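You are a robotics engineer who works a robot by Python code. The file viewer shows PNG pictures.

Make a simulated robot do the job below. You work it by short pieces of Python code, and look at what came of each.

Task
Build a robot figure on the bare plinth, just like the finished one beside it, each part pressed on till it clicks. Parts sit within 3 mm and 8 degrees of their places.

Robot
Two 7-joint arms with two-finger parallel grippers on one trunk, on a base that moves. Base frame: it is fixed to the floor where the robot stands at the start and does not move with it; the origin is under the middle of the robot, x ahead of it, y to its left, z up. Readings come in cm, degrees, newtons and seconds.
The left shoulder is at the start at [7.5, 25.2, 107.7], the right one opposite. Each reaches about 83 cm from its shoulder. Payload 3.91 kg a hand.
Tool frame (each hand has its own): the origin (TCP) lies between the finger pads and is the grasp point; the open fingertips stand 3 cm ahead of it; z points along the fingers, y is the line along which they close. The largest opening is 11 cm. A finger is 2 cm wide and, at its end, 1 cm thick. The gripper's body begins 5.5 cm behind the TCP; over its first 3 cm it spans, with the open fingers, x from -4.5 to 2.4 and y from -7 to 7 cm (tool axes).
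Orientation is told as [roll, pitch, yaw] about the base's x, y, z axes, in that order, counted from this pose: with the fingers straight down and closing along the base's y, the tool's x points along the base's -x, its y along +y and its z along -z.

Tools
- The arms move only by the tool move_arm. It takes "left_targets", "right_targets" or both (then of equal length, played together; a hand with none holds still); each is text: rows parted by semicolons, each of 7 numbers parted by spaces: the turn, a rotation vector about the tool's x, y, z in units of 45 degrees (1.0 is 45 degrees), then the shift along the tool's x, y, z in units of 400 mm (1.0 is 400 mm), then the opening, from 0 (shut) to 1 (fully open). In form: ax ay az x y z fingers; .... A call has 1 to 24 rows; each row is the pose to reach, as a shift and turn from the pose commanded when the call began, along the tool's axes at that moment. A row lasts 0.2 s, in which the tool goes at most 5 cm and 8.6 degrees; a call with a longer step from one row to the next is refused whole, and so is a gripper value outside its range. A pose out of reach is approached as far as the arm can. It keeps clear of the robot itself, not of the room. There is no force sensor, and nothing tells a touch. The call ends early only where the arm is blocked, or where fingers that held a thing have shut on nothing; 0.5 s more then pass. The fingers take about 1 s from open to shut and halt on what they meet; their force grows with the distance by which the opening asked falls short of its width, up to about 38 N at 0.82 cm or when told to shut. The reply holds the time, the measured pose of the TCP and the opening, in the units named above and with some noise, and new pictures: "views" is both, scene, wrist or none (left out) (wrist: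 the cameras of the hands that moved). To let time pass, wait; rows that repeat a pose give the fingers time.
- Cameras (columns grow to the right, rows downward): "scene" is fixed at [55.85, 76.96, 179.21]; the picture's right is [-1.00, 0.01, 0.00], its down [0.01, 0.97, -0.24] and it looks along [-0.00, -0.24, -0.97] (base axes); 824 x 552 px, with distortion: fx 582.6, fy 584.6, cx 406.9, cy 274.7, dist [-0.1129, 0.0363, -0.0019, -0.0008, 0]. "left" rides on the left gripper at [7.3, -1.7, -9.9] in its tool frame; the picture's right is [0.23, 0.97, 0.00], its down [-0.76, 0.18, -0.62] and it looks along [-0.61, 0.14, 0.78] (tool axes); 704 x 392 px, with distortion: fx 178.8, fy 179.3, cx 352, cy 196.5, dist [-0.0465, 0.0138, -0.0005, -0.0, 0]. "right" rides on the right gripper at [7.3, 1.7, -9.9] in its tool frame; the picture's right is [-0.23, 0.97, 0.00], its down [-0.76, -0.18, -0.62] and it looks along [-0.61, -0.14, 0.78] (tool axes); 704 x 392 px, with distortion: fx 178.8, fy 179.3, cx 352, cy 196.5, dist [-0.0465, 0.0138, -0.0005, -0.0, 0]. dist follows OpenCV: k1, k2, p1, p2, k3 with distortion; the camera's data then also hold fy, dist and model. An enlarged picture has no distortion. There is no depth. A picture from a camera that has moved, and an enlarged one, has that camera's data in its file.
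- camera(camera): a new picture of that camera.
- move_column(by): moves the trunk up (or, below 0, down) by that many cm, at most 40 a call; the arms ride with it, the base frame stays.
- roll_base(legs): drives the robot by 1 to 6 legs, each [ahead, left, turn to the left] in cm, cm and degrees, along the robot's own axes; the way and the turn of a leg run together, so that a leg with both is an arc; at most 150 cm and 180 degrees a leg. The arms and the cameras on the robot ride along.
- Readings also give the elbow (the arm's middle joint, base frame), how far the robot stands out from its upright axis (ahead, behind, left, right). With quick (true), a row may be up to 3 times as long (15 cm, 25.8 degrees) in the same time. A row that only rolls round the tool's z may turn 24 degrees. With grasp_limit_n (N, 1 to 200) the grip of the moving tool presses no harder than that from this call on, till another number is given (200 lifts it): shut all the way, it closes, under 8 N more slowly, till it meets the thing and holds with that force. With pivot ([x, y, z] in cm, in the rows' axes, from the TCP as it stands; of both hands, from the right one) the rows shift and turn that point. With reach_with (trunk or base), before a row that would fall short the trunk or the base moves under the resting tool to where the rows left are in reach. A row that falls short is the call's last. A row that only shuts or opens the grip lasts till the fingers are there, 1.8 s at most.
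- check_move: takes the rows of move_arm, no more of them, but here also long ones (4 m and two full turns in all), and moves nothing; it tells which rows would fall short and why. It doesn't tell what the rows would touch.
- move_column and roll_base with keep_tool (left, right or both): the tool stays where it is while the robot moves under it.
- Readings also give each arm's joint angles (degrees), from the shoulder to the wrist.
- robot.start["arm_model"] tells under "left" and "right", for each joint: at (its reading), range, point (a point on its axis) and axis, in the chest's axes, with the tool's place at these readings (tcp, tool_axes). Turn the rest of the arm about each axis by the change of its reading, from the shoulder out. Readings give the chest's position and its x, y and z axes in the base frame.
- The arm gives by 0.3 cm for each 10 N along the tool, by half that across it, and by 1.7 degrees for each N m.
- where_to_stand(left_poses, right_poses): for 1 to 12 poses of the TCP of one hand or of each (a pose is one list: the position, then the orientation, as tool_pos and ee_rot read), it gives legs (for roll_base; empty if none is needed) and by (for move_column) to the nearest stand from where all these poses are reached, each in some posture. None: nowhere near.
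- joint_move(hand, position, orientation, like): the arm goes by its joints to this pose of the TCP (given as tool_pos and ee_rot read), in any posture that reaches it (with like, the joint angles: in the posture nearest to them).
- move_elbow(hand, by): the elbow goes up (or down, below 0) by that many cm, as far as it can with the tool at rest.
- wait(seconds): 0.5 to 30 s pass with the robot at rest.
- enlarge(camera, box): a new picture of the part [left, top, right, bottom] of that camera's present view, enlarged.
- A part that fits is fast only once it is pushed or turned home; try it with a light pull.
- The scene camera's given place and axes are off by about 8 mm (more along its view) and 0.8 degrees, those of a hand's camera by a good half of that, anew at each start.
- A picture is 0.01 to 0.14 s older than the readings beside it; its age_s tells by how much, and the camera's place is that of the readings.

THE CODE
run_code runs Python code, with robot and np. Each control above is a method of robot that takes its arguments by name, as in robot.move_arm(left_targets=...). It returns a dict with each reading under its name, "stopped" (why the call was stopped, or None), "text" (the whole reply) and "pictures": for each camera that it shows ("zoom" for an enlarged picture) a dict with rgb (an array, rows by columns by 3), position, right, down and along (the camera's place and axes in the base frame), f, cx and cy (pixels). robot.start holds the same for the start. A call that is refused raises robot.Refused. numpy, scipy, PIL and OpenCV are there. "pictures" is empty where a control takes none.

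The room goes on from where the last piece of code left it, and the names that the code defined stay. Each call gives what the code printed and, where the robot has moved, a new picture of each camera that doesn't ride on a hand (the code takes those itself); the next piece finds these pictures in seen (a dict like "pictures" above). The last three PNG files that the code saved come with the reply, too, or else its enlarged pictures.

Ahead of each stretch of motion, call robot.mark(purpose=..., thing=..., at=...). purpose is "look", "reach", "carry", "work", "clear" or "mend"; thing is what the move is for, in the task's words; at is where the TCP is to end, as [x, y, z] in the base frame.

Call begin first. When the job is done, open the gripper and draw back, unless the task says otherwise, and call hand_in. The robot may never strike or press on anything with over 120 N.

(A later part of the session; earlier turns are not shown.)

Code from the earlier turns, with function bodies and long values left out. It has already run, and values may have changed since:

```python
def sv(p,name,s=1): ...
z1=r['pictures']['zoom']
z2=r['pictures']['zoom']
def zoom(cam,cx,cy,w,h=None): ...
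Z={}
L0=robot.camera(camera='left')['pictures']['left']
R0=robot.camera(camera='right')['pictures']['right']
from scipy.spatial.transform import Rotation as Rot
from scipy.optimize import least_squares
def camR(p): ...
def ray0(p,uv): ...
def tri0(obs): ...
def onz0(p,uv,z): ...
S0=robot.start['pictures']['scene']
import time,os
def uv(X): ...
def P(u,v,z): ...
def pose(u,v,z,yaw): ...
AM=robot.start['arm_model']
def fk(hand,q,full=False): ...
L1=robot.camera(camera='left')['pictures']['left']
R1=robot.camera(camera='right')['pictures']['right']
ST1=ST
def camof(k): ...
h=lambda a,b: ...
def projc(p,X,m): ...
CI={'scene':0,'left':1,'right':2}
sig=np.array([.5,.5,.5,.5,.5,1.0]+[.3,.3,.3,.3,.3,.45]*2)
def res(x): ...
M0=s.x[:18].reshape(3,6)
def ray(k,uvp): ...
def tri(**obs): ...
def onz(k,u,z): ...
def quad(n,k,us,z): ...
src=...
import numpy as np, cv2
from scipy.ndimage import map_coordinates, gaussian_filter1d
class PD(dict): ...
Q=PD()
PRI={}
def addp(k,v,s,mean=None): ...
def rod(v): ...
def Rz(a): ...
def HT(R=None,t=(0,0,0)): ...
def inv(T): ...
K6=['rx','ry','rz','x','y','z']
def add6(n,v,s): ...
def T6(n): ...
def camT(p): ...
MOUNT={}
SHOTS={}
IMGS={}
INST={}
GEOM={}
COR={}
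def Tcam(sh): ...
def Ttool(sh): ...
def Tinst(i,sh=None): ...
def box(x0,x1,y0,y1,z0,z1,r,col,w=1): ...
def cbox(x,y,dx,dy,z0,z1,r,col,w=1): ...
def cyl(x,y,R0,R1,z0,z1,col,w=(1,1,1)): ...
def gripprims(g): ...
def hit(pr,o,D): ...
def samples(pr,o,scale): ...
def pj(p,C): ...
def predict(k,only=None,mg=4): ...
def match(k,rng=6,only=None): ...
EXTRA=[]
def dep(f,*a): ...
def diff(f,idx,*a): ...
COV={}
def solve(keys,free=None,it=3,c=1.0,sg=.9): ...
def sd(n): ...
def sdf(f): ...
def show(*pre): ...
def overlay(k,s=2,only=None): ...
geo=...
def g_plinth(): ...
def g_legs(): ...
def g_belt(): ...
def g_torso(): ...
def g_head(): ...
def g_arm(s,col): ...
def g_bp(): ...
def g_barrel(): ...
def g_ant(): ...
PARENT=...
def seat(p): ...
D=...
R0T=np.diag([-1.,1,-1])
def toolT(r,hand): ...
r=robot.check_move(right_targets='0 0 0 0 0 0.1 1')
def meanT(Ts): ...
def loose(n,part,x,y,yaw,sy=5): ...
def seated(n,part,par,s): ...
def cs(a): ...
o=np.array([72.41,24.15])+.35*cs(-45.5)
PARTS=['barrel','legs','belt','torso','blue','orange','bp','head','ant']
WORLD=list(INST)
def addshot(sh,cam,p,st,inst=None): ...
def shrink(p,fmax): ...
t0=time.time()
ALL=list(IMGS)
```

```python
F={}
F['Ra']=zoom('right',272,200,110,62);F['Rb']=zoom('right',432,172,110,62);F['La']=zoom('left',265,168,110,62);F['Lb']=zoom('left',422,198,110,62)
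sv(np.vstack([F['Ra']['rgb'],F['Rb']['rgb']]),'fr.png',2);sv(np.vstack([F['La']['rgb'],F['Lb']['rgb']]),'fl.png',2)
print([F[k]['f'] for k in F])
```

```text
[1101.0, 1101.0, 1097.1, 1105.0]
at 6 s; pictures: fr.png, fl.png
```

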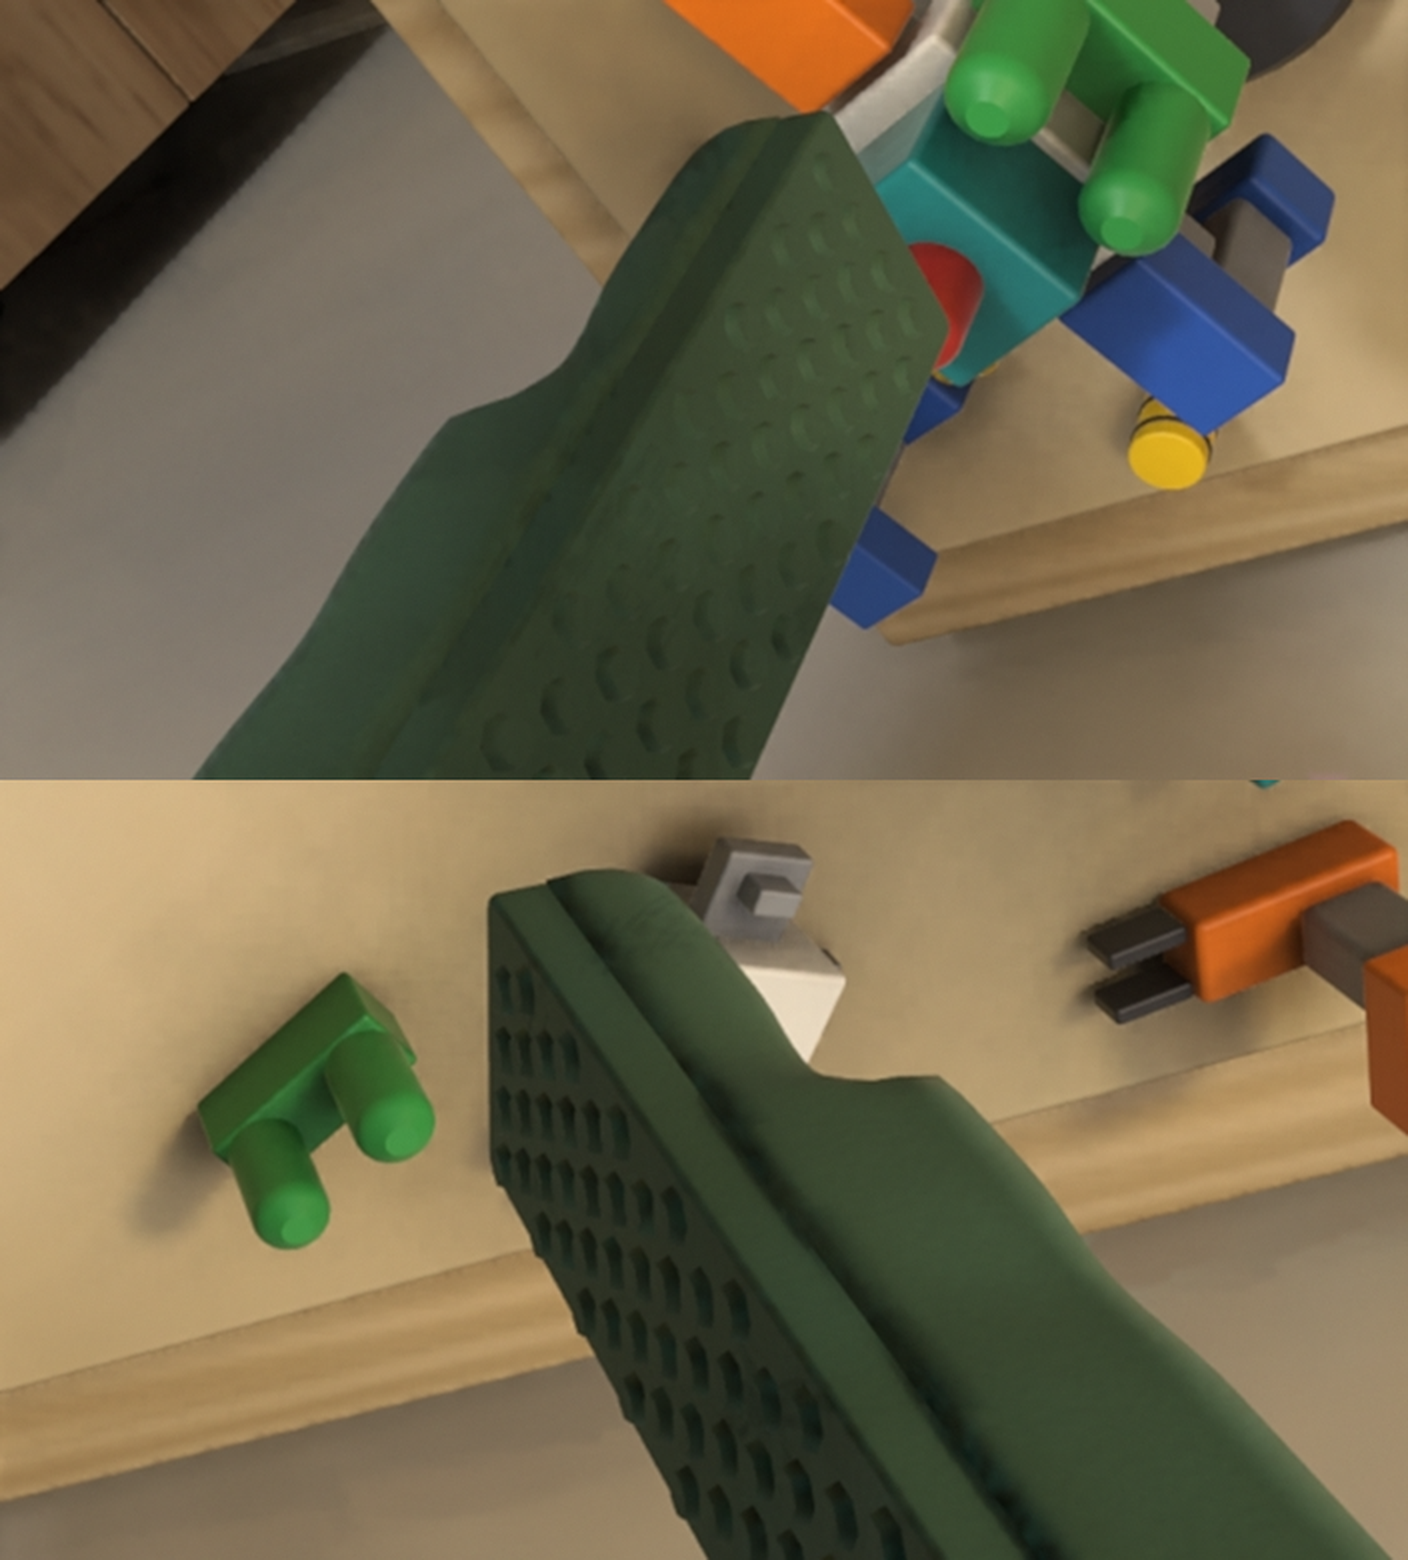

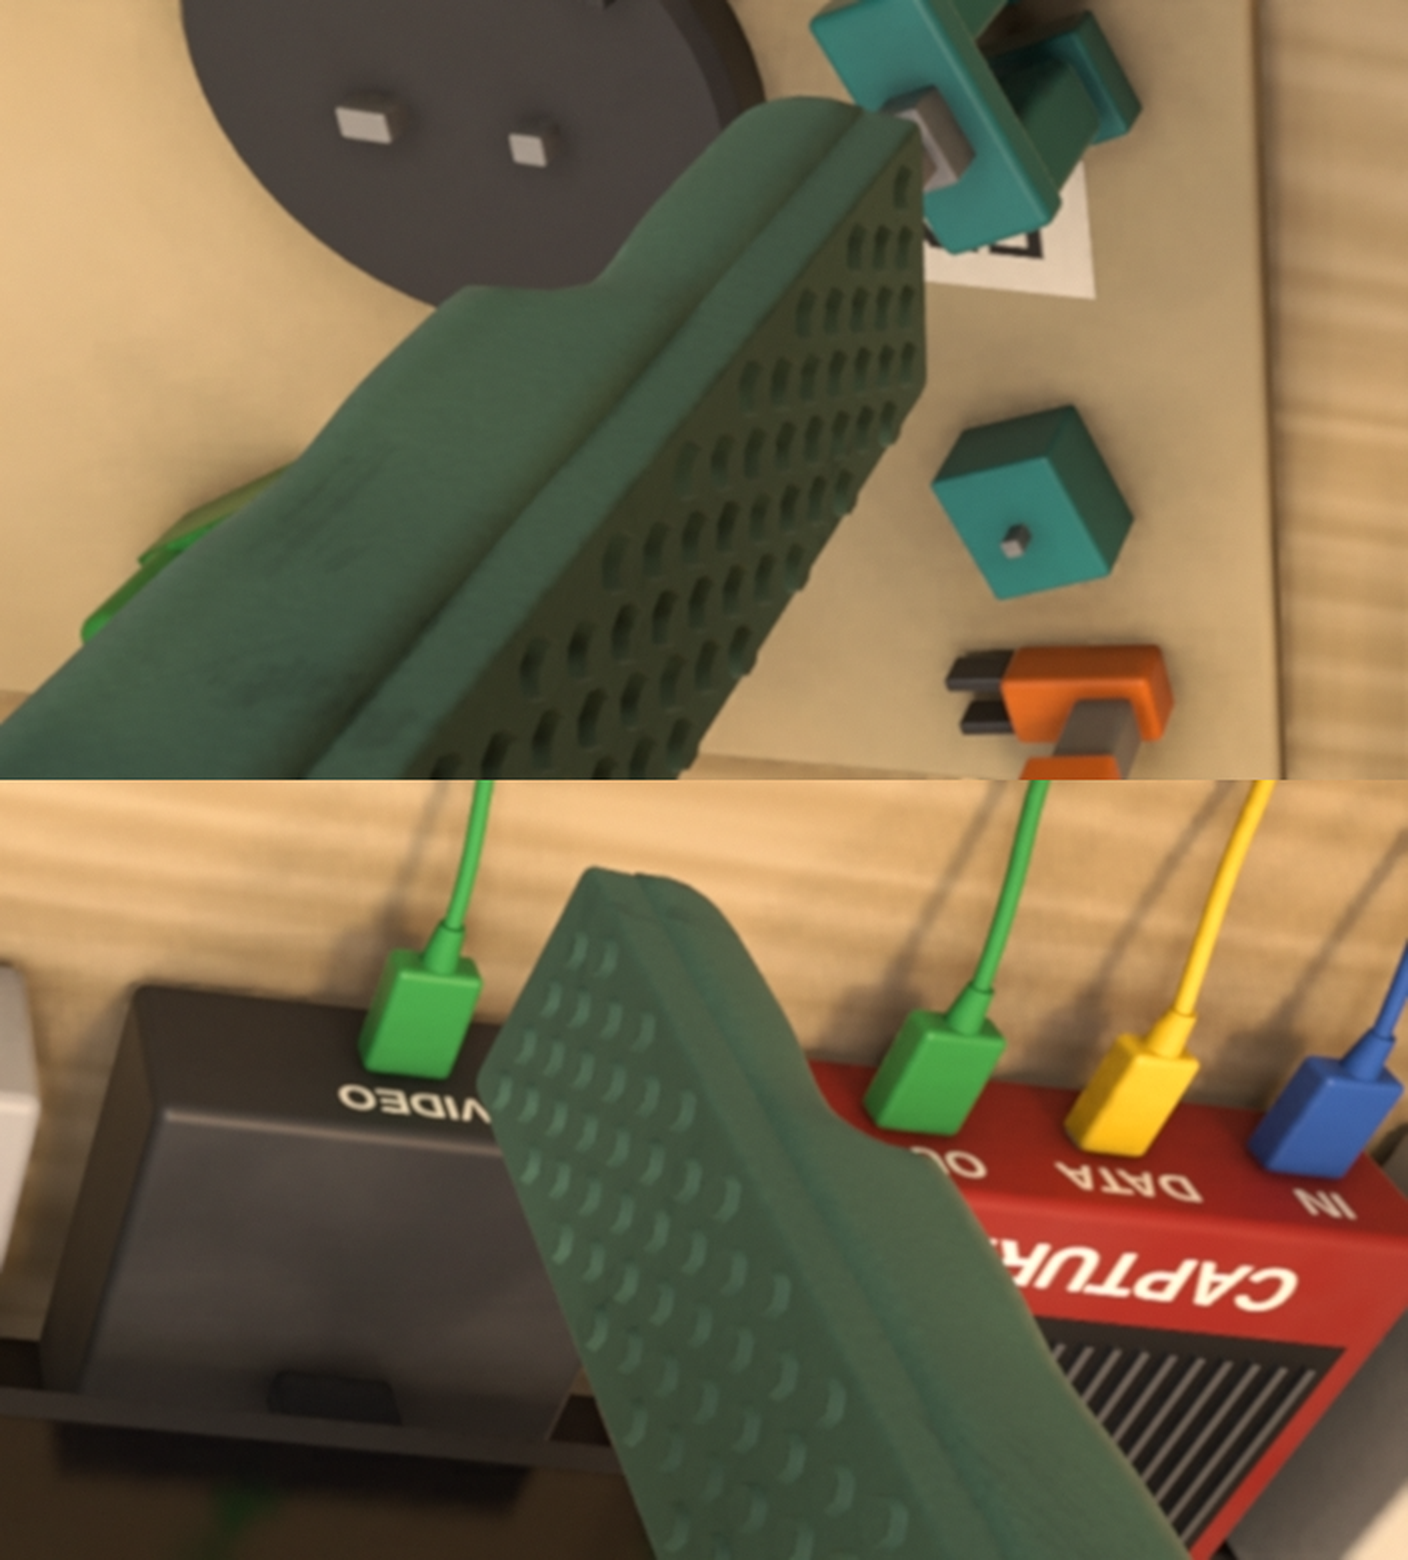

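```python
TIP=[('Ra','right',-1,1,h(829,112)),('Ra','right',-1,-1,h(950,327)),('Rb','right',1,1,h(489,115)),('Rb','right',1,-1,h(491,390)),
('La','left',-1,1,h(921,122)),('La','left',-1,-1,h(928,385)),('Lb','left',1,1,h(588,85)),('Lb','left',1,-1,h(476,300))]
for k,cam,sy,sx,u in TIP:
    T=MOUNT[cam]@T6('m.'+cam);p=F[k];d=T[:3,:3]@np.array([(u[0]-p['cx'])/p['f'],(u[1]-p['cy'])/p['f'],1]);o=T[:3,3]
    print(k,o+d*(sy*5.5-o[1])/d[1])
addp('f.w',1,.3);addp('f.x',0,.1);addp('f.z',3,.1);addp('f.y',5.5,.05)
def tipres():
    o=[]
    for k,cam,sy,sx,u in TIP:
        X=np.array([Q['f.x']+sx*Q['f.w'],sy*Q['f.y'],Q['f.z'],1]);o.append((pj(F[k],(inv(MOUNT[cam]@T6('m.'+cam))@X)[:3])-u)/1.5)
    return np.concatenate(o)
EXTRA.append(tipres)
SN=dict(pl=dict(R=5.2,h=1.6,px=-.4,py=1.5,pd=.6,pL=.9,pR=.6,ph=.8,bx=2.8,by=-3.2,bw=.4),lg=dict(fx=.4,fy=1.5,fd=3.2,fw=2.2,hd=2.2,hw=4.6,sd=1.0,sw=1.4,pd=.6),
be=dict(d=3.2,w=5.4,h=1.0),to=dict(h=3.8,d=3.2,w=4.4,pd=.6,pw=.9,ph=.8,sd=1.6,ay=3.2,ad=.8,aw=.5,ah=.8,bw=2.4,cx=2.5,cd=.5,cw=1.0,ch=.8),he=dict(h=2.4,d=2.8,w=3.2,pw=.4),ar=dict(h=5.6,d=2.0,yi=.8,yo=2.5,z0=4.2),bp=dict(d=1.6,w=4,x=0,y=1.25,R=.75,h=2.0),ba=dict(R=.9,h=2.4),an=dict(R=.7))
for a in SN:
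    for k,v in SN[a].items(): addp('d.%s.%s'%(a,k),v,.012)
addp('d.to.sz0',1.9,.1);addp('d.to.bz0',.2,.1);addp('d.pl.bh',.65,.1)
for k in ['Ra','Rb','La']: IMGS[k[0]+'1f'+k]=dict(p=F[k],shot=k[0]+'1')
ALL=list(IMGS)
for rng,c_ in [(5,1.5),(4,1.5),(3,1)]:
    for k in ALL: match(k,rng)
    print(solve(ALL,it=2,c=c_))
show('m.','f.','s.','d.pl','d.lg','d.to','bias','matz','p.plinth','p.legs','p.belt','p.torso','p.head','p.orange','p.blue','p.bp','p.barrel','p.ant','p.Rplinth');print(tipres()*1.5)
for k in ['L1ref','R0a','S0blue']: sv(overlay(k),'o_%s.png'%k)
```

```text
Ra [ 1.017 -5.5    2.508]
Ra [-0.795 -5.5    2.5  ]
Rb [0.282 5.5   3.971]
Rb [-1.837  5.5    3.987]
La [ 1.266 -5.5    2.133]
La [-0.531 -5.5    2.163]
Lb [0.612 5.5   3.434]
Lb [-1.36   5.5    3.453]
(3346, 0.395)
(3367, 0.385)
(3314, 0.355)
m.scene.rx=0.725(0.037) m.scene.ry=-0.594(0.035) m.scene.rz=-0.906(0.054) m.scene.x=0.077(0.108) m.scene.y=-0.404(0.085) m.scene.z=0.879(0.126) m.left.rx=0.078(0.057) m.left.ry=-0.245(0.060) m.left.rz=0.133(0.054) m.left.x=0.307(0.028) m.left.y=0.119(0.086) m.left.z=-0.253(0.127) m.right.rx=0.083(0.053) m.right.ry=-0.049(0.056) m.right.rz=-0.187(0.051) m.right.x=0.453(0.026) m.right.y=-0.283(0.085) m.right.z=0.149(0.127)
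f.w=0.955(0.011) f.x=-0.035(0.080) f.z=2.988(0.093) f.y=5.503(0.041)
s.L0.rx=0.014(0.047) s.L0.ry=0.033(0.050) s.L0.rz=0.031(0.045) s.L0.x=0.047(0.034) s.L0.y=-0.038(0.036) s.L0.z=-0.001(0.036) s.R0.rx=0.006(0.046) s.R0.ry=-0.006(0.048) s.R0.rz=0.010(0.043) s.R0.x=0.004(0.039) s.R0.y=0.028(0.037) s.R0.z=-0.020(0.036) s.L1.rx=-0.003(0.047) s.L1.ry=-0.025(0.050) s.L1.rz=-0.020(0.044) s.L1.x=-0.009(0.036) s.L1.y=0.013(0.036) s.L1.z=-0.005(0.035) s.R1.rx=-0.010(0.045) s.R1.ry=0.003(0.048) s.R1.rz=0.004(0.044) s.R1.x=-0.046(0.031) s.R1.y=-0.023(0.031) s.R1.z=0.025(0.031)
d.pl.R=5.191(0.005) d.pl.R2=4.921(0.010) d.pl.h=1.606(0.008) d.pl.h1=1.212(0.020) d.pl.px=-0.397(0.006) d.pl.py=1.501(0.006) d.pl.pd=0.598(0.010) d.pl.pL=0.903(0.010) d.pl.pR=0.602(0.011) d.pl.ph=0.804(0.010) d.pl.bx=2.798(0.009) d.pl.by=-3.201(0.008) d.pl.bw=0.398(0.009) d.pl.bh=0.678(0.066)
d.lg.h=6.027(0.016) d.lg.r=0.111(0.016) d.lg.r2=0.194(0.020) d.lg.fx=0.408(0.006) d.lg.fy=1.505(0.005) d.lg.fd=3.192(0.009) d.lg.fw=2.211(0.009) d.lg.fh=1.319(0.030) d.lg.ly=1.485(0.015) d.lg.ld=1.642(0.060) d.lg.lw=1.637(0.039) d.lg.h0=5.017(0.026) d.lg.hd=2.198(0.010) d.lg.hw=4.601(0.010) d.lg.sd=1.003(0.009) d.lg.sw=1.402(0.010) d.lg.sh=1.053(0.037) d.lg.pd=0.599(0.011) d.lg.pw=0.790(0.033) d.lg.ph=1.881(0.023)
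d.to.z=1.108(0.021) d.to.h=3.803(0.009) d.to.d=3.195(0.010) d.to.w=4.403(0.009) d.to.r=0.101(0.017) d.to.pd=0.602(0.010) d.to.pw=0.903(0.011) d.to.ph=0.800(0.011) d.to.sd=1.603(0.009) d.to.sy=3.796(0.007) d.to.sz0=1.712(0.018) d.to.sz=2.516(0.013) d.to.ay=3.202(0.007) d.to.ad=0.799(0.011) d.to.aw=0.500(0.011) d.to.ah=0.796(0.011) d.to.bx=3.206(0.012) d.to.bw=2.400(0.011) d.to.bz0=0.011(0.029) d.to.bz=0.815(0.019) d.to.cx=2.502(0.008) d.to.cd=0.500(0.012) d.to.cw=1.000(0.012) d.to.ch=0.800(0.012)
bias.scene=-0.360(0.081) bias.left=-0.384(0.065) bias.right=-0.356(0.064)
matz=78.894(0.140)
p.plinth.x=58.023(0.093) p.plinth.y=50.179(0.036) p.plinth.a=203.139(0.197)
p.legs.x=51.104(0.091) p.legs.y=58.585(0.039) p.legs.a=-39.501(0.147)
p.belt.x=80.924(0.105) p.belt.y=34.001(0.045) p.belt.a=143.644(0.222)
p.torso.x=69.046(0.098) p.torso.y=54.837(0.042) p.torso.a=-89.601(0.116)
p.head.x=61.073(0.096) p.head.y=62.791(0.043) p.head.a=-43.087(0.268)
p.orange.x=66.830(0.100) p.orange.y=67.227(0.048) p.orange.a=-56.193(0.237)
p.blue.x=88.591(0.112) p.blue.y=18.897(0.053) p.blue.a=132.558(0.269)
p.bp.x=71.460(0.099) p.bp.y=48.224(0.041) p.bp.a=236.722(0.245)
p.barrel.x=86.744(0.109) p.barrel.y=25.003(0.050) p.barrel.a=0.000(0.000)
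p.ant.x=81.411(0.109) p.ant.y=15.089(0.049) p.ant.a=0.000(0.000)
p.Rplinth.x=72.351(0.101) p.Rplinth.y=24.372(0.040) p.Rplinth.a=-44.980(0.068)
[-0.76  -0.312  0.332  1.03   0.11   0.843  0.259 -2.046  0.779 -0.124 -0.101  0.434 -0.279 -0.397 -0.148  0.628]
at 6 s; pictures: o_L1ref.png, o_R0a.png, o_S0blue.png
```

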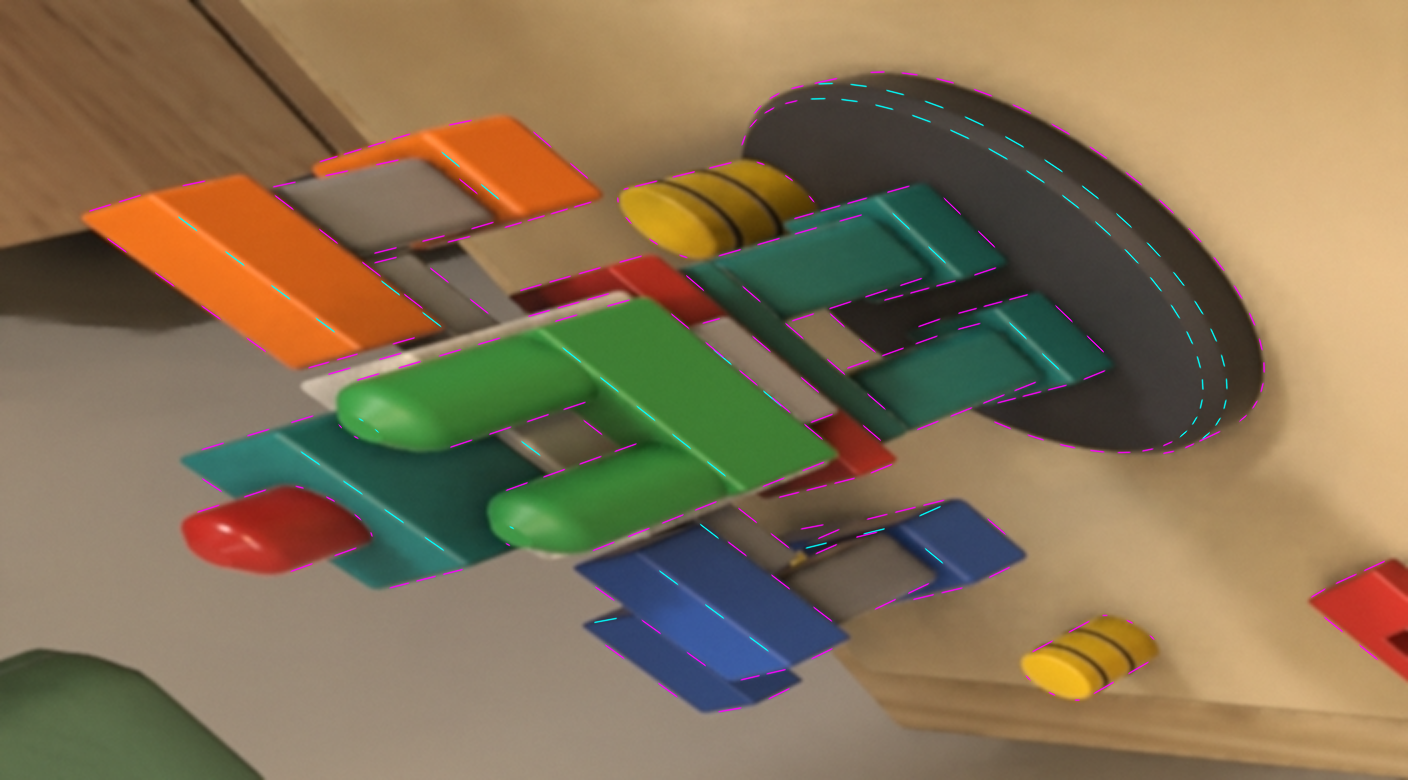

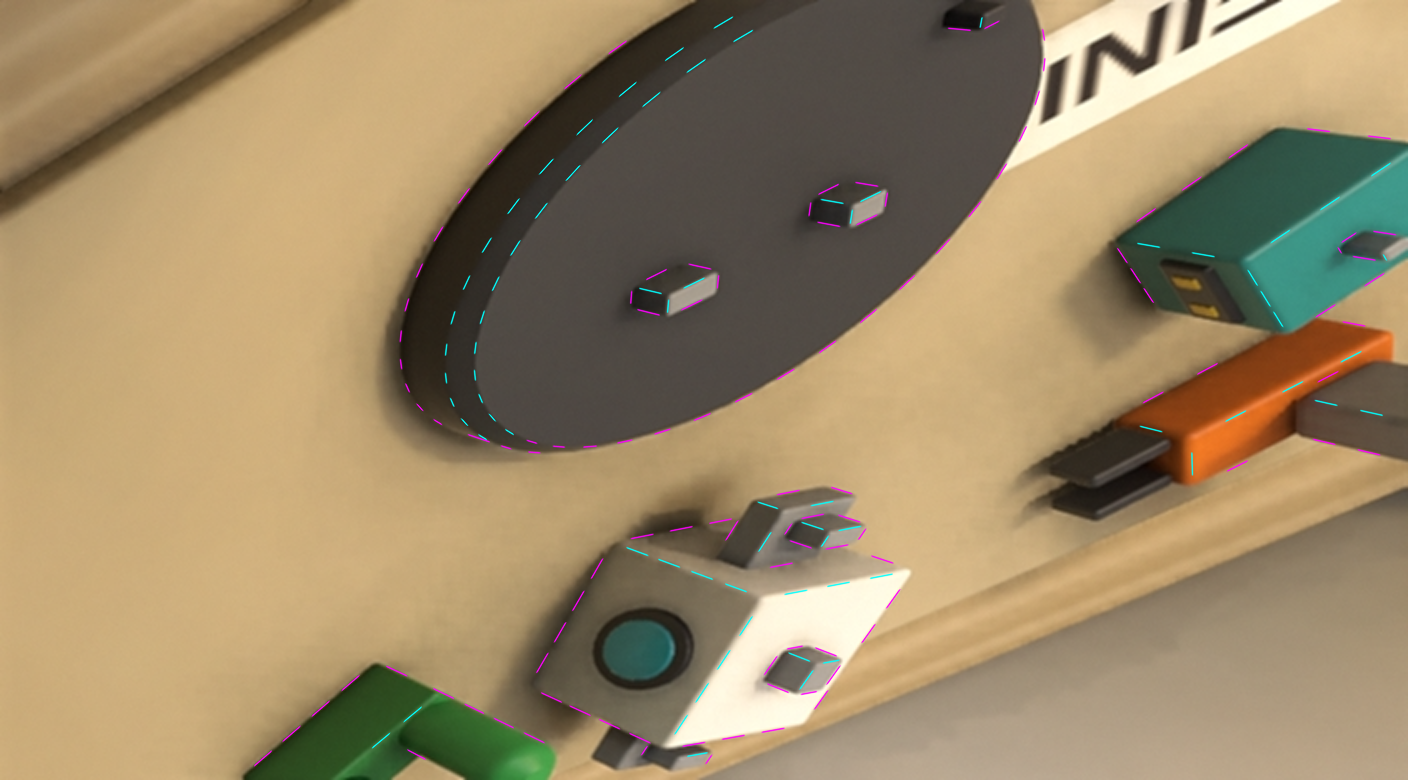

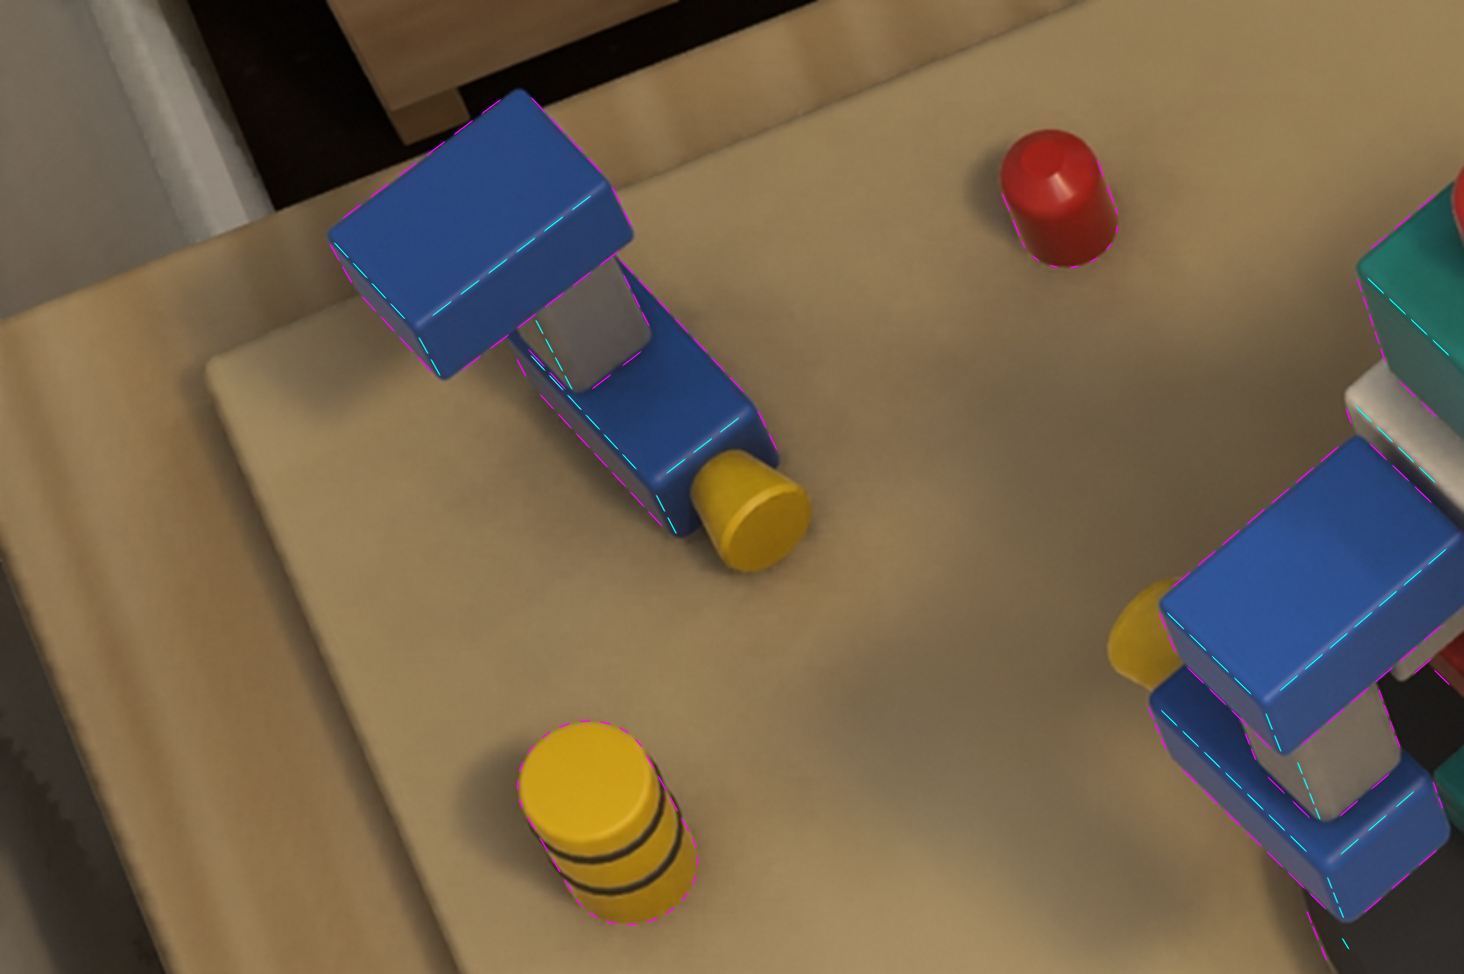

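```python
def rayS(p,u,sh='S0'):
    T=Tcam(sh);d=T[:3,:3]@np.array([(u[0]-p['cx'])/p['f'],(u[1]-p['cy'])/p['f'],1]);return T[:3,3],d/np.linalg.norm(d)
def onZ(p,u,z,sh='S0'):
    o,d=rayS(p,u,sh);return o+d*(z-o[2])/d[2]
def trir(rs):
    A=np.zeros((3,3));b=np.zeros(3)
    for o,d in rs: M=np.eye(3)-np.outer(d,d);A+=M;b+=M@o
    X=np.linalg.solve(A,b);return X,round(max(np.linalg.norm(np.cross(X-o,d)) for o,d in rs),2)
def intool(r,T): return T[:3,:3].T@(r[0]-T[:3,3]),T[:3,:3].T@r[1]
for a,b in [((274,205),(282,357)),((259,247),(257,367)),((273,145),(245,260)),((398,123),(503,378)),((435,312),(548,415)),((320,315),(385,462))]:
    print(trir([intool(rayS(Z['grip0'],a),toolT(robot.start,'left')),intool(rayS(Z['grip1'],b),toolT(ST1,'left'))]))
a=onZ(z2,(267,529),78.6);b=onZ(z1,(177,213),78.9);c=onZ(z2,(704,322),78.9);print('mat',a,b,c,np.degrees(np.arctan2(*(a-b)[[1,0]]))-90,np.degrees(np.arctan2(*(a-c)[[1,0]])))
TH=np.radians(23.3);U=np.array([np.cos(TH),np.sin(TH),0]);V=np.array([-np.sin(TH),np.cos(TH),0])
print('desk corner',uv(onZ(z1,(116,211),78.5)),uv(onZ(F['Ra'],h(893,645),78.5,'R1')))
print('baseboard',uv(onZ(Z['wall'],(505,398),0)),uv(onZ(Z['wall'],(400,150),0)))
for z in (6,8,10,12): print('baseboard top',uv(onZ(Z['wall'],(480,403),z)))
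for i in WORLD[:11]: T=Tinst(i);print(i,uv(T[:3,3]),round(np.degrees(np.arctan2(T[1,0],T[0,0]))-23.3,1))
print(uv(np.array(ST1['chest position'])),uv(np.array(ST1['left_tool_pos'])),uv(np.array(ST1['right_tool_pos'])))
X=trir([rayS(Z['pc'],(358,331)),rayS(Z['L0pc'],(338,345),'L0')]);print('monitor',uv(X[0]),X[1])
X=trir([rayS(Z['pc'],(488,262)),rayS(Z['L0pc'],(252,147),'L0')]);print('pc',uv(X[0]),X[1],uv(onZ(Z['pc'],(388,36),X[0][2])))
sv(Z['grip1r'],'g.png',1.5)
```

```text
(array([-4.763,  1.556, -9.461]), np.float64(0.03))
(array([-4.626,  1.532, -5.922]), np.float64(0.02))
(array([-4.586, -1.482, -9.145]), np.float64(0.03))
(array([ -2.604,   3.946, -19.039]), np.float64(0.02))
(array([ 2.23 ,  5.726, -8.182]), np.float64(0.15))
(array([-2.466,  5.445, -7.219]), np.float64(0.01))
mat [67.336 71.08  78.6  ] [93.227 17.23  78.9  ] [42.893 59.331 78.9  ] 25.67811997228162 25.67156390644289
desk corner [ 96.105 -23.021  78.5  ] [ 95.542 -22.808  78.5  ]
baseboard [ 98.481 -79.171  -0.   ] [  99.367 -106.995    0.   ]
baseboard top [100.013 -75.268   6.   ]
baseboard top [ 99.797 -73.837   8.   ]
baseboard top [ 99.582 -72.407  10.   ]
baseboard top [ 99.366 -70.976  12.   ]
plinth [73.139 23.136 78.894] -180.2
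legs [70.109 33.593 78.894] -62.8
belt [87.773 -0.781 78.894] 120.3
torso [85.106 23.054 78.894] -112.9
head [80.929 33.513 78.894] -66.4
orange [87.971 35.31  78.894] -79.5
blue [ 88.841 -17.686  78.894] 109.3
bp [84.707 16.026 78.894] -146.6
barrel [ 89.56  -11.347  78.894] -23.3
ant [ 80.74  -18.344  78.894] -23.3
Rplinth [76.091 -6.234 78.894] -68.3
[ 26.502   8.37  108.73 ] [ 60.036  46.974 111.31 ] [ 68.063   8.044 110.01 ]
monitor [86.592 54.617 97.744] 0.05
pc [80.661 55.337 83.252] 0.05 [80.969 43.882 83.252]
at 6 s; pictures: g.png
```

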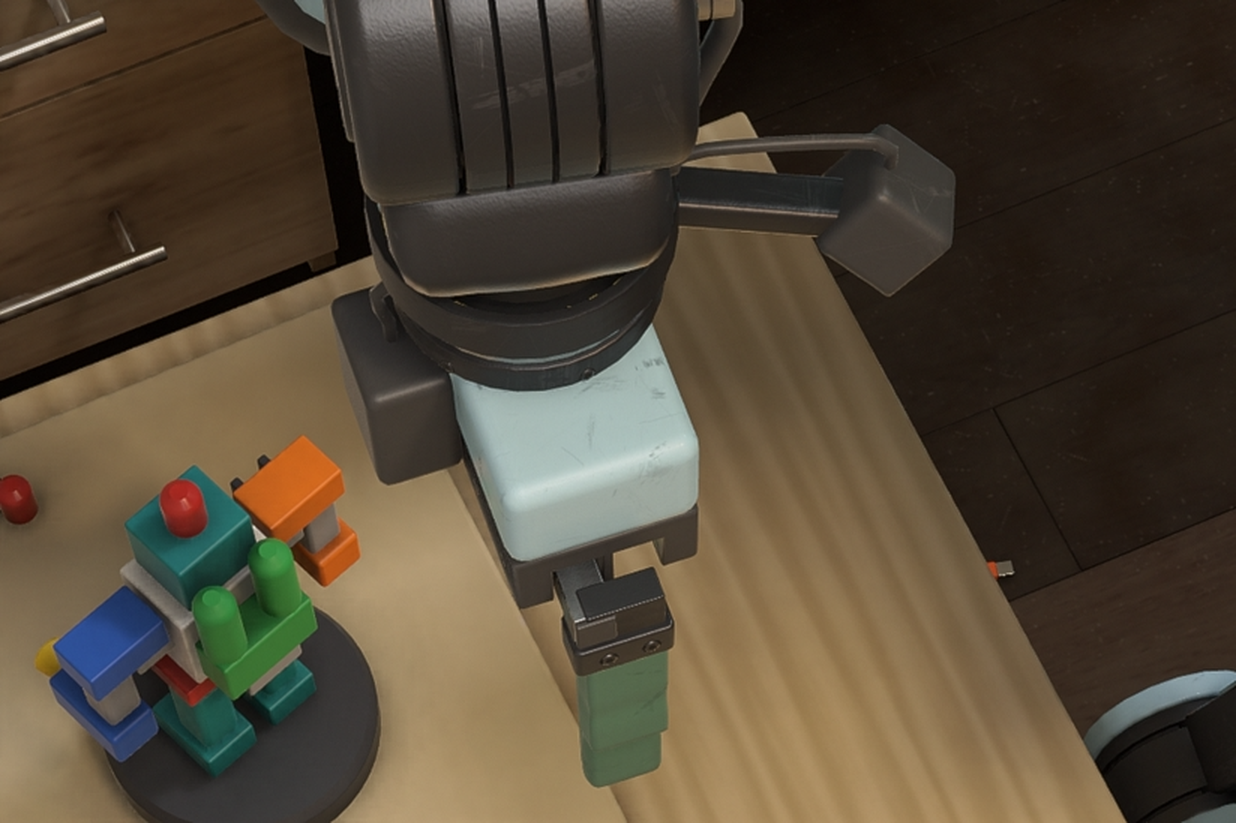

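```python
robot.mark(purpose='reach',thing='the parts on the mat',at=[57.3,38.7,110])
ST=robot.roll_base(legs=[[0,0,6.0]]);print(ST['text'])
```

```text
time: 7.3
left_tool_pos: [31.36, 68.84, 111.33]
left_ee_rot: [0.1, -0.1, 25.5]
left_finger_gap: 10.99
left_joint angles: [34.5, 118.8, 19.8, 113.6, 125.8, -97.2, 30.3]
left_elbow: [0.91, 68.83, 124.71]
right_tool_pos: [57.46, 38.67, 110.0]
right_ee_rot: [0.1, 0.0, 25.4]
right_finger_gap: 11.02
right_joint angles: [137.8, 5.4, -73.7, 80.6, -75.9, 109.7, -100.0]
right_elbow: [62.35, 10.12, 117.95]
trunk travel left (down, up): [-34.1, 17.3]
robot x, y, heading: [15.36, 16.13, 25.3]
stands out: [51.6, 30.8, 61.8, 32.4]
chest position: [21.04, 18.7, 108.74]
chest axes: [[0.7707, 0.3683, -0.52], [-0.431, 0.9023, 0.0004], [0.4693, 0.2238, 0.8542]]
at 7 s; pictures: scene
```

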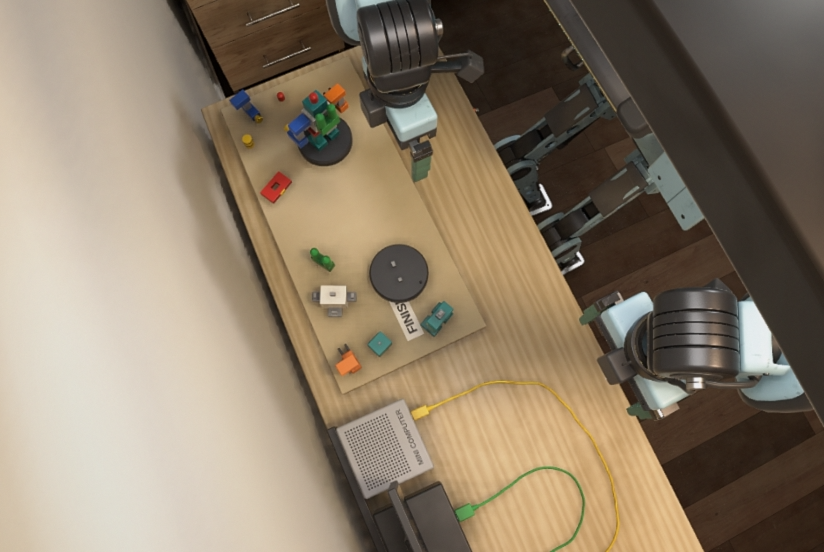

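```python
mot=r'''
from scipy.spatial.transform import Slerp
def TP(pos,yaw): return HT(Rz(yaw+23.3)@R0T,pos)
def TD(u,v,z,yaw): return TP(P(u,v,z),yaw)
def desc(T):
    e=Rot.from_matrix(T[:3,:3]@R0T).as_euler('xyz',degrees=True);e[2]=(e[2]-23.3+180)%360-180;return np.r_[uv(T[:3,3]),e]
def v6(T): return np.r_[T[:3,3],Rot.from_matrix(T[:3,:3]).as_rotvec(degrees=True)]
def rowtxt(T0,Ts,gs):
    o=[]
    for T,g in zip(Ts,gs):
        d=v6(inv(T0)@T);o.append(' '.join('%.6f'%x for x in [*(d[3:]/45),*(d[:3]/40),np.clip(g/11,0,1)]))
    return '; '.join(o)
def path(Ts,blend=5,vmax=4.2,wmax=7.8,nmin=2,slow=1):
    pts=[T[:3,3] for T in Ts];R0=Ts[0][:3,:3]
    rv=[np.zeros(3)]
    for T in Ts[1:]: rv.append(Rot.from_matrix(T[:3,:3]@R0.T).as_rotvec(degrees=True))
    X=np.c_[np.array(pts),np.array(rv)];D=[X[0]]
    for i in range(1,len(X)-1):
        a=np.linalg.norm(X[i,:3]-X[i-1,:3]);b=np.linalg.norm(X[i+1,:3]-X[i,:3]);bl=blend[i-1] if hasattr(blend,'__len__') else blend
        A=X[i]+(X[i-1]-X[i])*min(.5,bl/max(a,1e-6));B=X[i]+(X[i+1]-X[i])*min(.5,bl/max(b,1e-6))
        D+=list(np.linspace(D[-1],A,20)[1:])+[(1-t)**2*A+2*t*(1-t)*X[i]+t*t*B for t in np.linspace(0,1,20)[1:]]
    D=np.array(D+list(np.linspace(D[-1],X[-1],20)[1:]));d=np.diff(D,axis=0)
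    s=np.r_[0,np.cumsum(((np.linalg.norm(d[:,:3],axis=1)/vmax)**4+(np.linalg.norm(d[:,3:],axis=1)/wmax)**4)**.25+1e-9)]
    n=max(nmin,1)
    while True:
        k=np.arange(n)+.5;w=np.minimum(1,np.minimum(k,n-k)/2.5)
        if w.sum()>=s[-1]*slow: break
        n+=1
    ss=np.cumsum(w)/w.sum()*s[-1];Y=np.array([np.interp(ss,s,D[:,j]) for j in range(6)]).T
    return [HT(rod(y[3:])@R0,y[:3]) for y in Y]
def boxpts(a,st=.7):
    g=[np.linspace(a[2*i],a[2*i+1],max(2,int(abs(a[2*i+1]-a[2*i])/st)+2)) for i in range(3)]
    X=np.stack(np.meshgrid(*g,indexing='ij'),-1);m=np.ones(X.shape[:3],bool);m[1:-1,1:-1,1:-1]=False;return X[m]
def handpts(hand,g):
    s=-1 if hand=='left' else 1
    o={'body':np.vstack([boxpts([-2.5,2.5,-5.8,5.8,-9,-5.5]),boxpts([-4.8,-2,-1.6,1.6,-9.5,-5.8]),boxpts([-1.3,1.3,-g/2-1.6,g/2+1.6,-6,-3])]),
       'cam':np.vstack([boxpts([6.3,10.5,s*0,s*3.6,-12.8,-8.9]),boxpts([3,7,0,s*2,-12,-10.5])]),
       'wrist':np.array([[4.9*np.cos(a),4.9*np.sin(a),z] for a in np.linspace(0,6.28,24) for z in np.arange(-23,-9,1.)]),
       'fing':np.vstack([boxpts([-w,w,t*g/2,t*(g/2+th),z0,z1],.4) for t in(1,-1) for w,th,z0,z1 in[(1.0,1.0,1,3),(1.15,1.5,-3,1)]])}
    return o
def sdist(pr,X):
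    a=pr[1]
    if pr[0]=='b': q=np.maximum(a[[0,2,4]]-X,X-a[[1,3,5]])
    else: q=np.c_[np.linalg.norm(X[:,:2]-a[:2],axis=1)-max(a[2],a[3]),np.maximum(a[4]-X[:,2],X[:,2]-a[5])]
    return np.linalg.norm(np.maximum(q,0),axis=1)+np.minimum(q.max(1),0)
def clear(hand,Ts,gs,held=None,n=7):
    obs=[(i,inv(Tinst(i)),GEOM[INST[i][0]]()) for i in WORLD if not INST[i][2] and not(held and i==held[0])]
    Td=inv(HT(Rz(23.3)));obs+=[('pc',Td,[box(77,95,43,110,70,83.5,0,'')]),('monitor',Td,[box(85,89,54,85,70,98.5,0,'')]),('wall',inv(HT(Rz(25.4),P(95.8,-23,0))),[box(0,20,-100,200,0,250,0,'')]),('mat',Td,[box(46,96,-24,150,70,Q['matz'],0,'')])]
    oh='left' if hand=='right' else 'right';obs.append(('otherhand',inv(toolT(ST,oh)),[box(-5,10.5,-7,7,-23,-5.5,0,''),box(-1.2,1.2,-7,7,-6,3,0,'')]))
    best={}
    for j,(T,g) in enumerate(zip(Ts,gs)):
        H=handpts(hand,g)
        if held: H['part']=np.vstack([boxpts(pr[1] if pr[0]=='b' else [pr[1][0]-pr[1][2],pr[1][0]+pr[1][2],pr[1][1]-pr[1][2],pr[1][1]+pr[1][2],*pr[1][4:6]],.5) for pr in GEOM[held[0]]()])@held[1][:3,:3].T+held[1][:3,3]
        for nm,X in H.items():
            for i,Ti,prs in obs:
                M=Ti@T
                if i not in('pc','monitor','wall','mat','otherhand') and np.linalg.norm(M[:3,3])>24: continue
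                Y=X@M[:3,:3].T+M[:3,3];d=min(sdist(pr,Y).min() for pr in prs)
                if d<best.get((nm,i),(99,))[0]: best[(nm,i)]=(d,j)
    return ', '.join('%s-%s %.2f@%d'%(*k,*v) for k,v in sorted(best.items(),key=lambda kv:kv[1][0])[:n])
def ik(hand,T,q0,welb=0,zel=None):
    Cp=np.array(ST['chest position']);CR=np.array(ST['chest axes']).T;rg=np.array(AM[hand]['range'])
    def f(q):
        t,R,pts,_=fk(hand,q,True);e=(Cp+CR@pts[3])[2]
        return np.r_[Cp+CR@t-T[:3,3],Rot.from_matrix(T[:3,:3].T@CR@R).as_rotvec()*30,(q-q0)*1e-3,0 if zel is None else (e-zel)*.1]
    s=least_squares(f,np.clip(q0,rg[:,0]+1,rg[:,1]-1),bounds=(rg[:,0],rg[:,1]));return s.x,np.abs(s.fun[:6]).max()
def armpts(hand,q):
    Cp=np.array(ST['chest position']);CR=np.array(ST['chest axes']).T;t,R,pts,_=fk(hand,q,True);return HT(CR@R,Cp+CR@t),Cp+pts@CR.T
def rawpx(sh,X):
    cam=SHOTS[sh]['cam'];p=S0 if cam=='scene' else L0;C=(np.atleast_2d(X)-Tcam(sh)[:3,3])@Tcam(sh)[:3,:3]
    K=np.array([[p['f'],0,p['cx']],[0,p['fy'],p['cy']],[0,0,1]]);return cv2.projectPoints(C,np.zeros(3),np.zeros(3),K,np.array(p['dist']))[0][:,0]
def snap(sh,name,X,w=None):
    cam=SHOTS[sh]['cam'];W,H=(824,552) if cam=='scene' else (704,392);w=w or (126 if cam=='scene' else 114);hh=w*H/W
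    u,v=rawpx(sh,X)[0]
    if not(0<u<W and 0<v<H): return None
    u=np.clip(u,w/2,W-w/2);v=np.clip(v,hh/2,H-hh/2);k=sh+'_'+name
    IMGS[k]=dict(p=zoom(cam,u,v,w,hh),shot=sh);return k
def centre(i,sh=None):
    prs=GEOM[INST[i][0]]();z=max(p[1][5] for p in prs)/2;return (Tinst(i,sh)@[0,0,z,1])[:3]
def shot(cam,things):
    sh=cam[0].upper()+str(1+max(int(s[1:]) for s in SHOTS if s[0]==cam[0].upper()))
    p=robot.camera(camera=cam)['pictures'][cam];addshot(sh,cam,p,ST);SHOTS[sh]['raw']=p
    ks=[snap(sh,i,centre(i,sh)) for i in things];return sh,[k for k in ks if k]
def track(ks,free,sched=((12,4),(7,2),(4,1.2),(3,1)),only=None):
    for rng,c in sched:
        for k in ks: match(k,rng,only)
        r=solve(ks,free,it=2,c=c)
    return r
def full(ks=()):
    solve(list(IMGS),it=2)
    for k in ks: match(k,3)
    return solve(list(IMGS),it=2)
def stats(ks):
    for k in ks:
        if k in COR: d=COR[k];print(k,' '.join('%s:%d/%.2f'%(i,(d['inst']==i).sum(),np.median(np.abs(d['r'][d['inst']==i]))) for i in np.unique(d['inst'])))
'''
open('mot.py','w').write(mot);exec(mot)
sh,ks=shot('right',['plinth','legs','Rtorso','belt','torso','orange','blue']);print(track(ks,['s.'+sh]))
sh2,ks2=shot('left',['plinth','Rtorso','orange']);print(track(ks2,['s.'+sh2]))
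print(full(ks+ks2));stats(ks+ks2);show('s.R2','s.L2','m.','matz')
TR=toolT(ST,'right');TL=toolT(ST,'left')
for nm,Ts in [('barrel',[TD(89.6,-11.3,100,0),TD(89.6,-11.3,82.8,0),TD(89.6,-11.3,100,0),TD(70.3,26.3,95,0),TD(70.3,26.3,84.4,0)]),
 ('belt',[TD(87.8,-.8,100,-60),TD(87.8,-.8,82,-60),TD(73.5,23.1,90,0)]),
 ('blue',[TD(88.8,-17.7,100,19.3),TD(88.8,-17.7,86,19.3),TD(88.8,-17.7,104,19.3),TD(73.5,20,100,90),TD(73.5,20,93,90)])]:
    print(nm,robot.check_move(right_targets=rowtxt(TR,Ts,[5]*9))['text'])
for nm,Ts in [('legs',[TD(70.1,33.6,86.6,27),TD(73.5,23.1,92,-30),TD(73.5,23.1,88,-90),TD(85.1,23,84,-23),TD(73.5,23.1,93,-90),TD(88,35.3,86,10),TD(73.5,26.3,93,-90),TD(84.7,16,83,33),TD(76,23,92,0)])]:
    print(nm,robot.check_move(left_targets=rowtxt(TL,Ts,[5]*9))['text'])
sv(overlay('R2_Rtorso'),'a.png')
```

```text
(1014, 0.321)
(439, 0.536)
(4762, 0.34)
R2_plinth head:24/0.46 legs:32/0.43 plinth:108/0.44
R2_legs legs:102/0.26 plinth:43/0.28
R2_Rtorso Rant:6/0.08 Rbarrel:11/0.17 Rbelt:6/1.22 Rblue:12/0.15 Rbp:37/0.34 Rhead:17/0.20 Rlegs:42/0.47 Rorange:44/0.25 Rplinth:31/0.35 Rtorso:21/0.69 ant:3/0.18 belt:21/0.16
R2_belt Rbarrel:1/0.09 Rbelt:1/0.15 Rblue:13/0.13 Rbp:37/0.47 Rlegs:21/0.59 Rplinth:17/0.33 Rtorso:11/0.19 belt:38/0.22 bp:8/0.25
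R2_torso bp:31/0.24 head:25/0.42 orange:1/0.07 plinth:10/1.01 torso:80/0.26
R2_orange head:21/0.20 orange:1/0.35 plinth:3/2.26 torso:63/0.20
R2_blue Rant:6/0.11 Rblue:12/0.16 Rbp:12/0.55 Rhead:18/0.69 Rtorso:3/0.54 ant:3/0.23 belt:13/0.17
L2_plinth legs:31/1.14 plinth:74/0.40
L2_Rtorso Rbarrel:21/0.58 Rbelt:20/0.31 Rblue:51/0.66 Rbp:52/0.41 Rhead:7/0.28 Rlegs:62/0.71 Rorange:14/0.36 Rplinth:44/0.43 Rtorso:25/0.26 barrel:8/0.20 blue:12/1.09
L2_orange head:2/0.19 orange:16/0.49
s.R2.rx=0.042(0.040) s.R2.ry=0.060(0.040) s.R2.rz=-0.035(0.036) s.R2.x=0.043(0.025) s.R2.y=0.010(0.028) s.R2.z=0.088(0.025)
s.L2.rx=0.020(0.040) s.L2.ry=0.042(0.042) s.L2.rz=0.023(0.037) s.L2.x=0.011(0.032) s.L2.y=-0.028(0.030) s.L2.z=-0.013(0.033)
m.scene.rx=0.728(0.033) m.scene.ry=-0.581(0.032) m.scene.rz=-0.900(0.046) m.scene.x=0.068(0.098) m.scene.y=-0.394(0.077) m.scene.z=0.820(0.119) m.left.rx=0.107(0.044) m.left.ry=-0.258(0.049) m.left.rz=0.145(0.047) m.left.x=0.315(0.025) m.left.y=0.121(0.083) m.left.z=-0.292(0.122) m.right.rx=0.120(0.042) m.right.ry=-0.063(0.048) m.right.rz=-0.207(0.045) m.right.x=0.455(0.023) m.right.y=-0.286(0.082) m.right.z=0.128(0.122)
matz=78.916(0.137)
barrel right hand would fall short: row 4, 5 (row 4: the arm would meet the robot's body; short by 2.3 cm and 0.0 degrees; no clear posture reaches the last pose from here; it does with the base 10.0 cm ahead and 0.0 to the left; it does with the tool turned by [6.0, 14.0, 0.0] degrees about the base axes; with reach_with the robot looks for a place from which the rows are in reach)
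belt every row is in reach
blue right hand would fall short: row 1, 3, 4, 5 (row 1: joint 7 at its end (1 is at the shoulder); short by 0.4 cm and 0.0 degrees; another posture of the arm reaches the last pose; with reach_with the robot looks for a place from which the rows are in reach)
legs left hand would fall short: row 2, 3, 4, 5, 6, 7, 8, 9 (row 2: joint 2 at its end (1 is at the shoulder); short by 2.4 cm and 11.0 degrees; another posture of the arm reaches the last pose; with reach_with the robot looks for a place from which the rows are in reach)
at 7 s; pictures: scene, a.png
```

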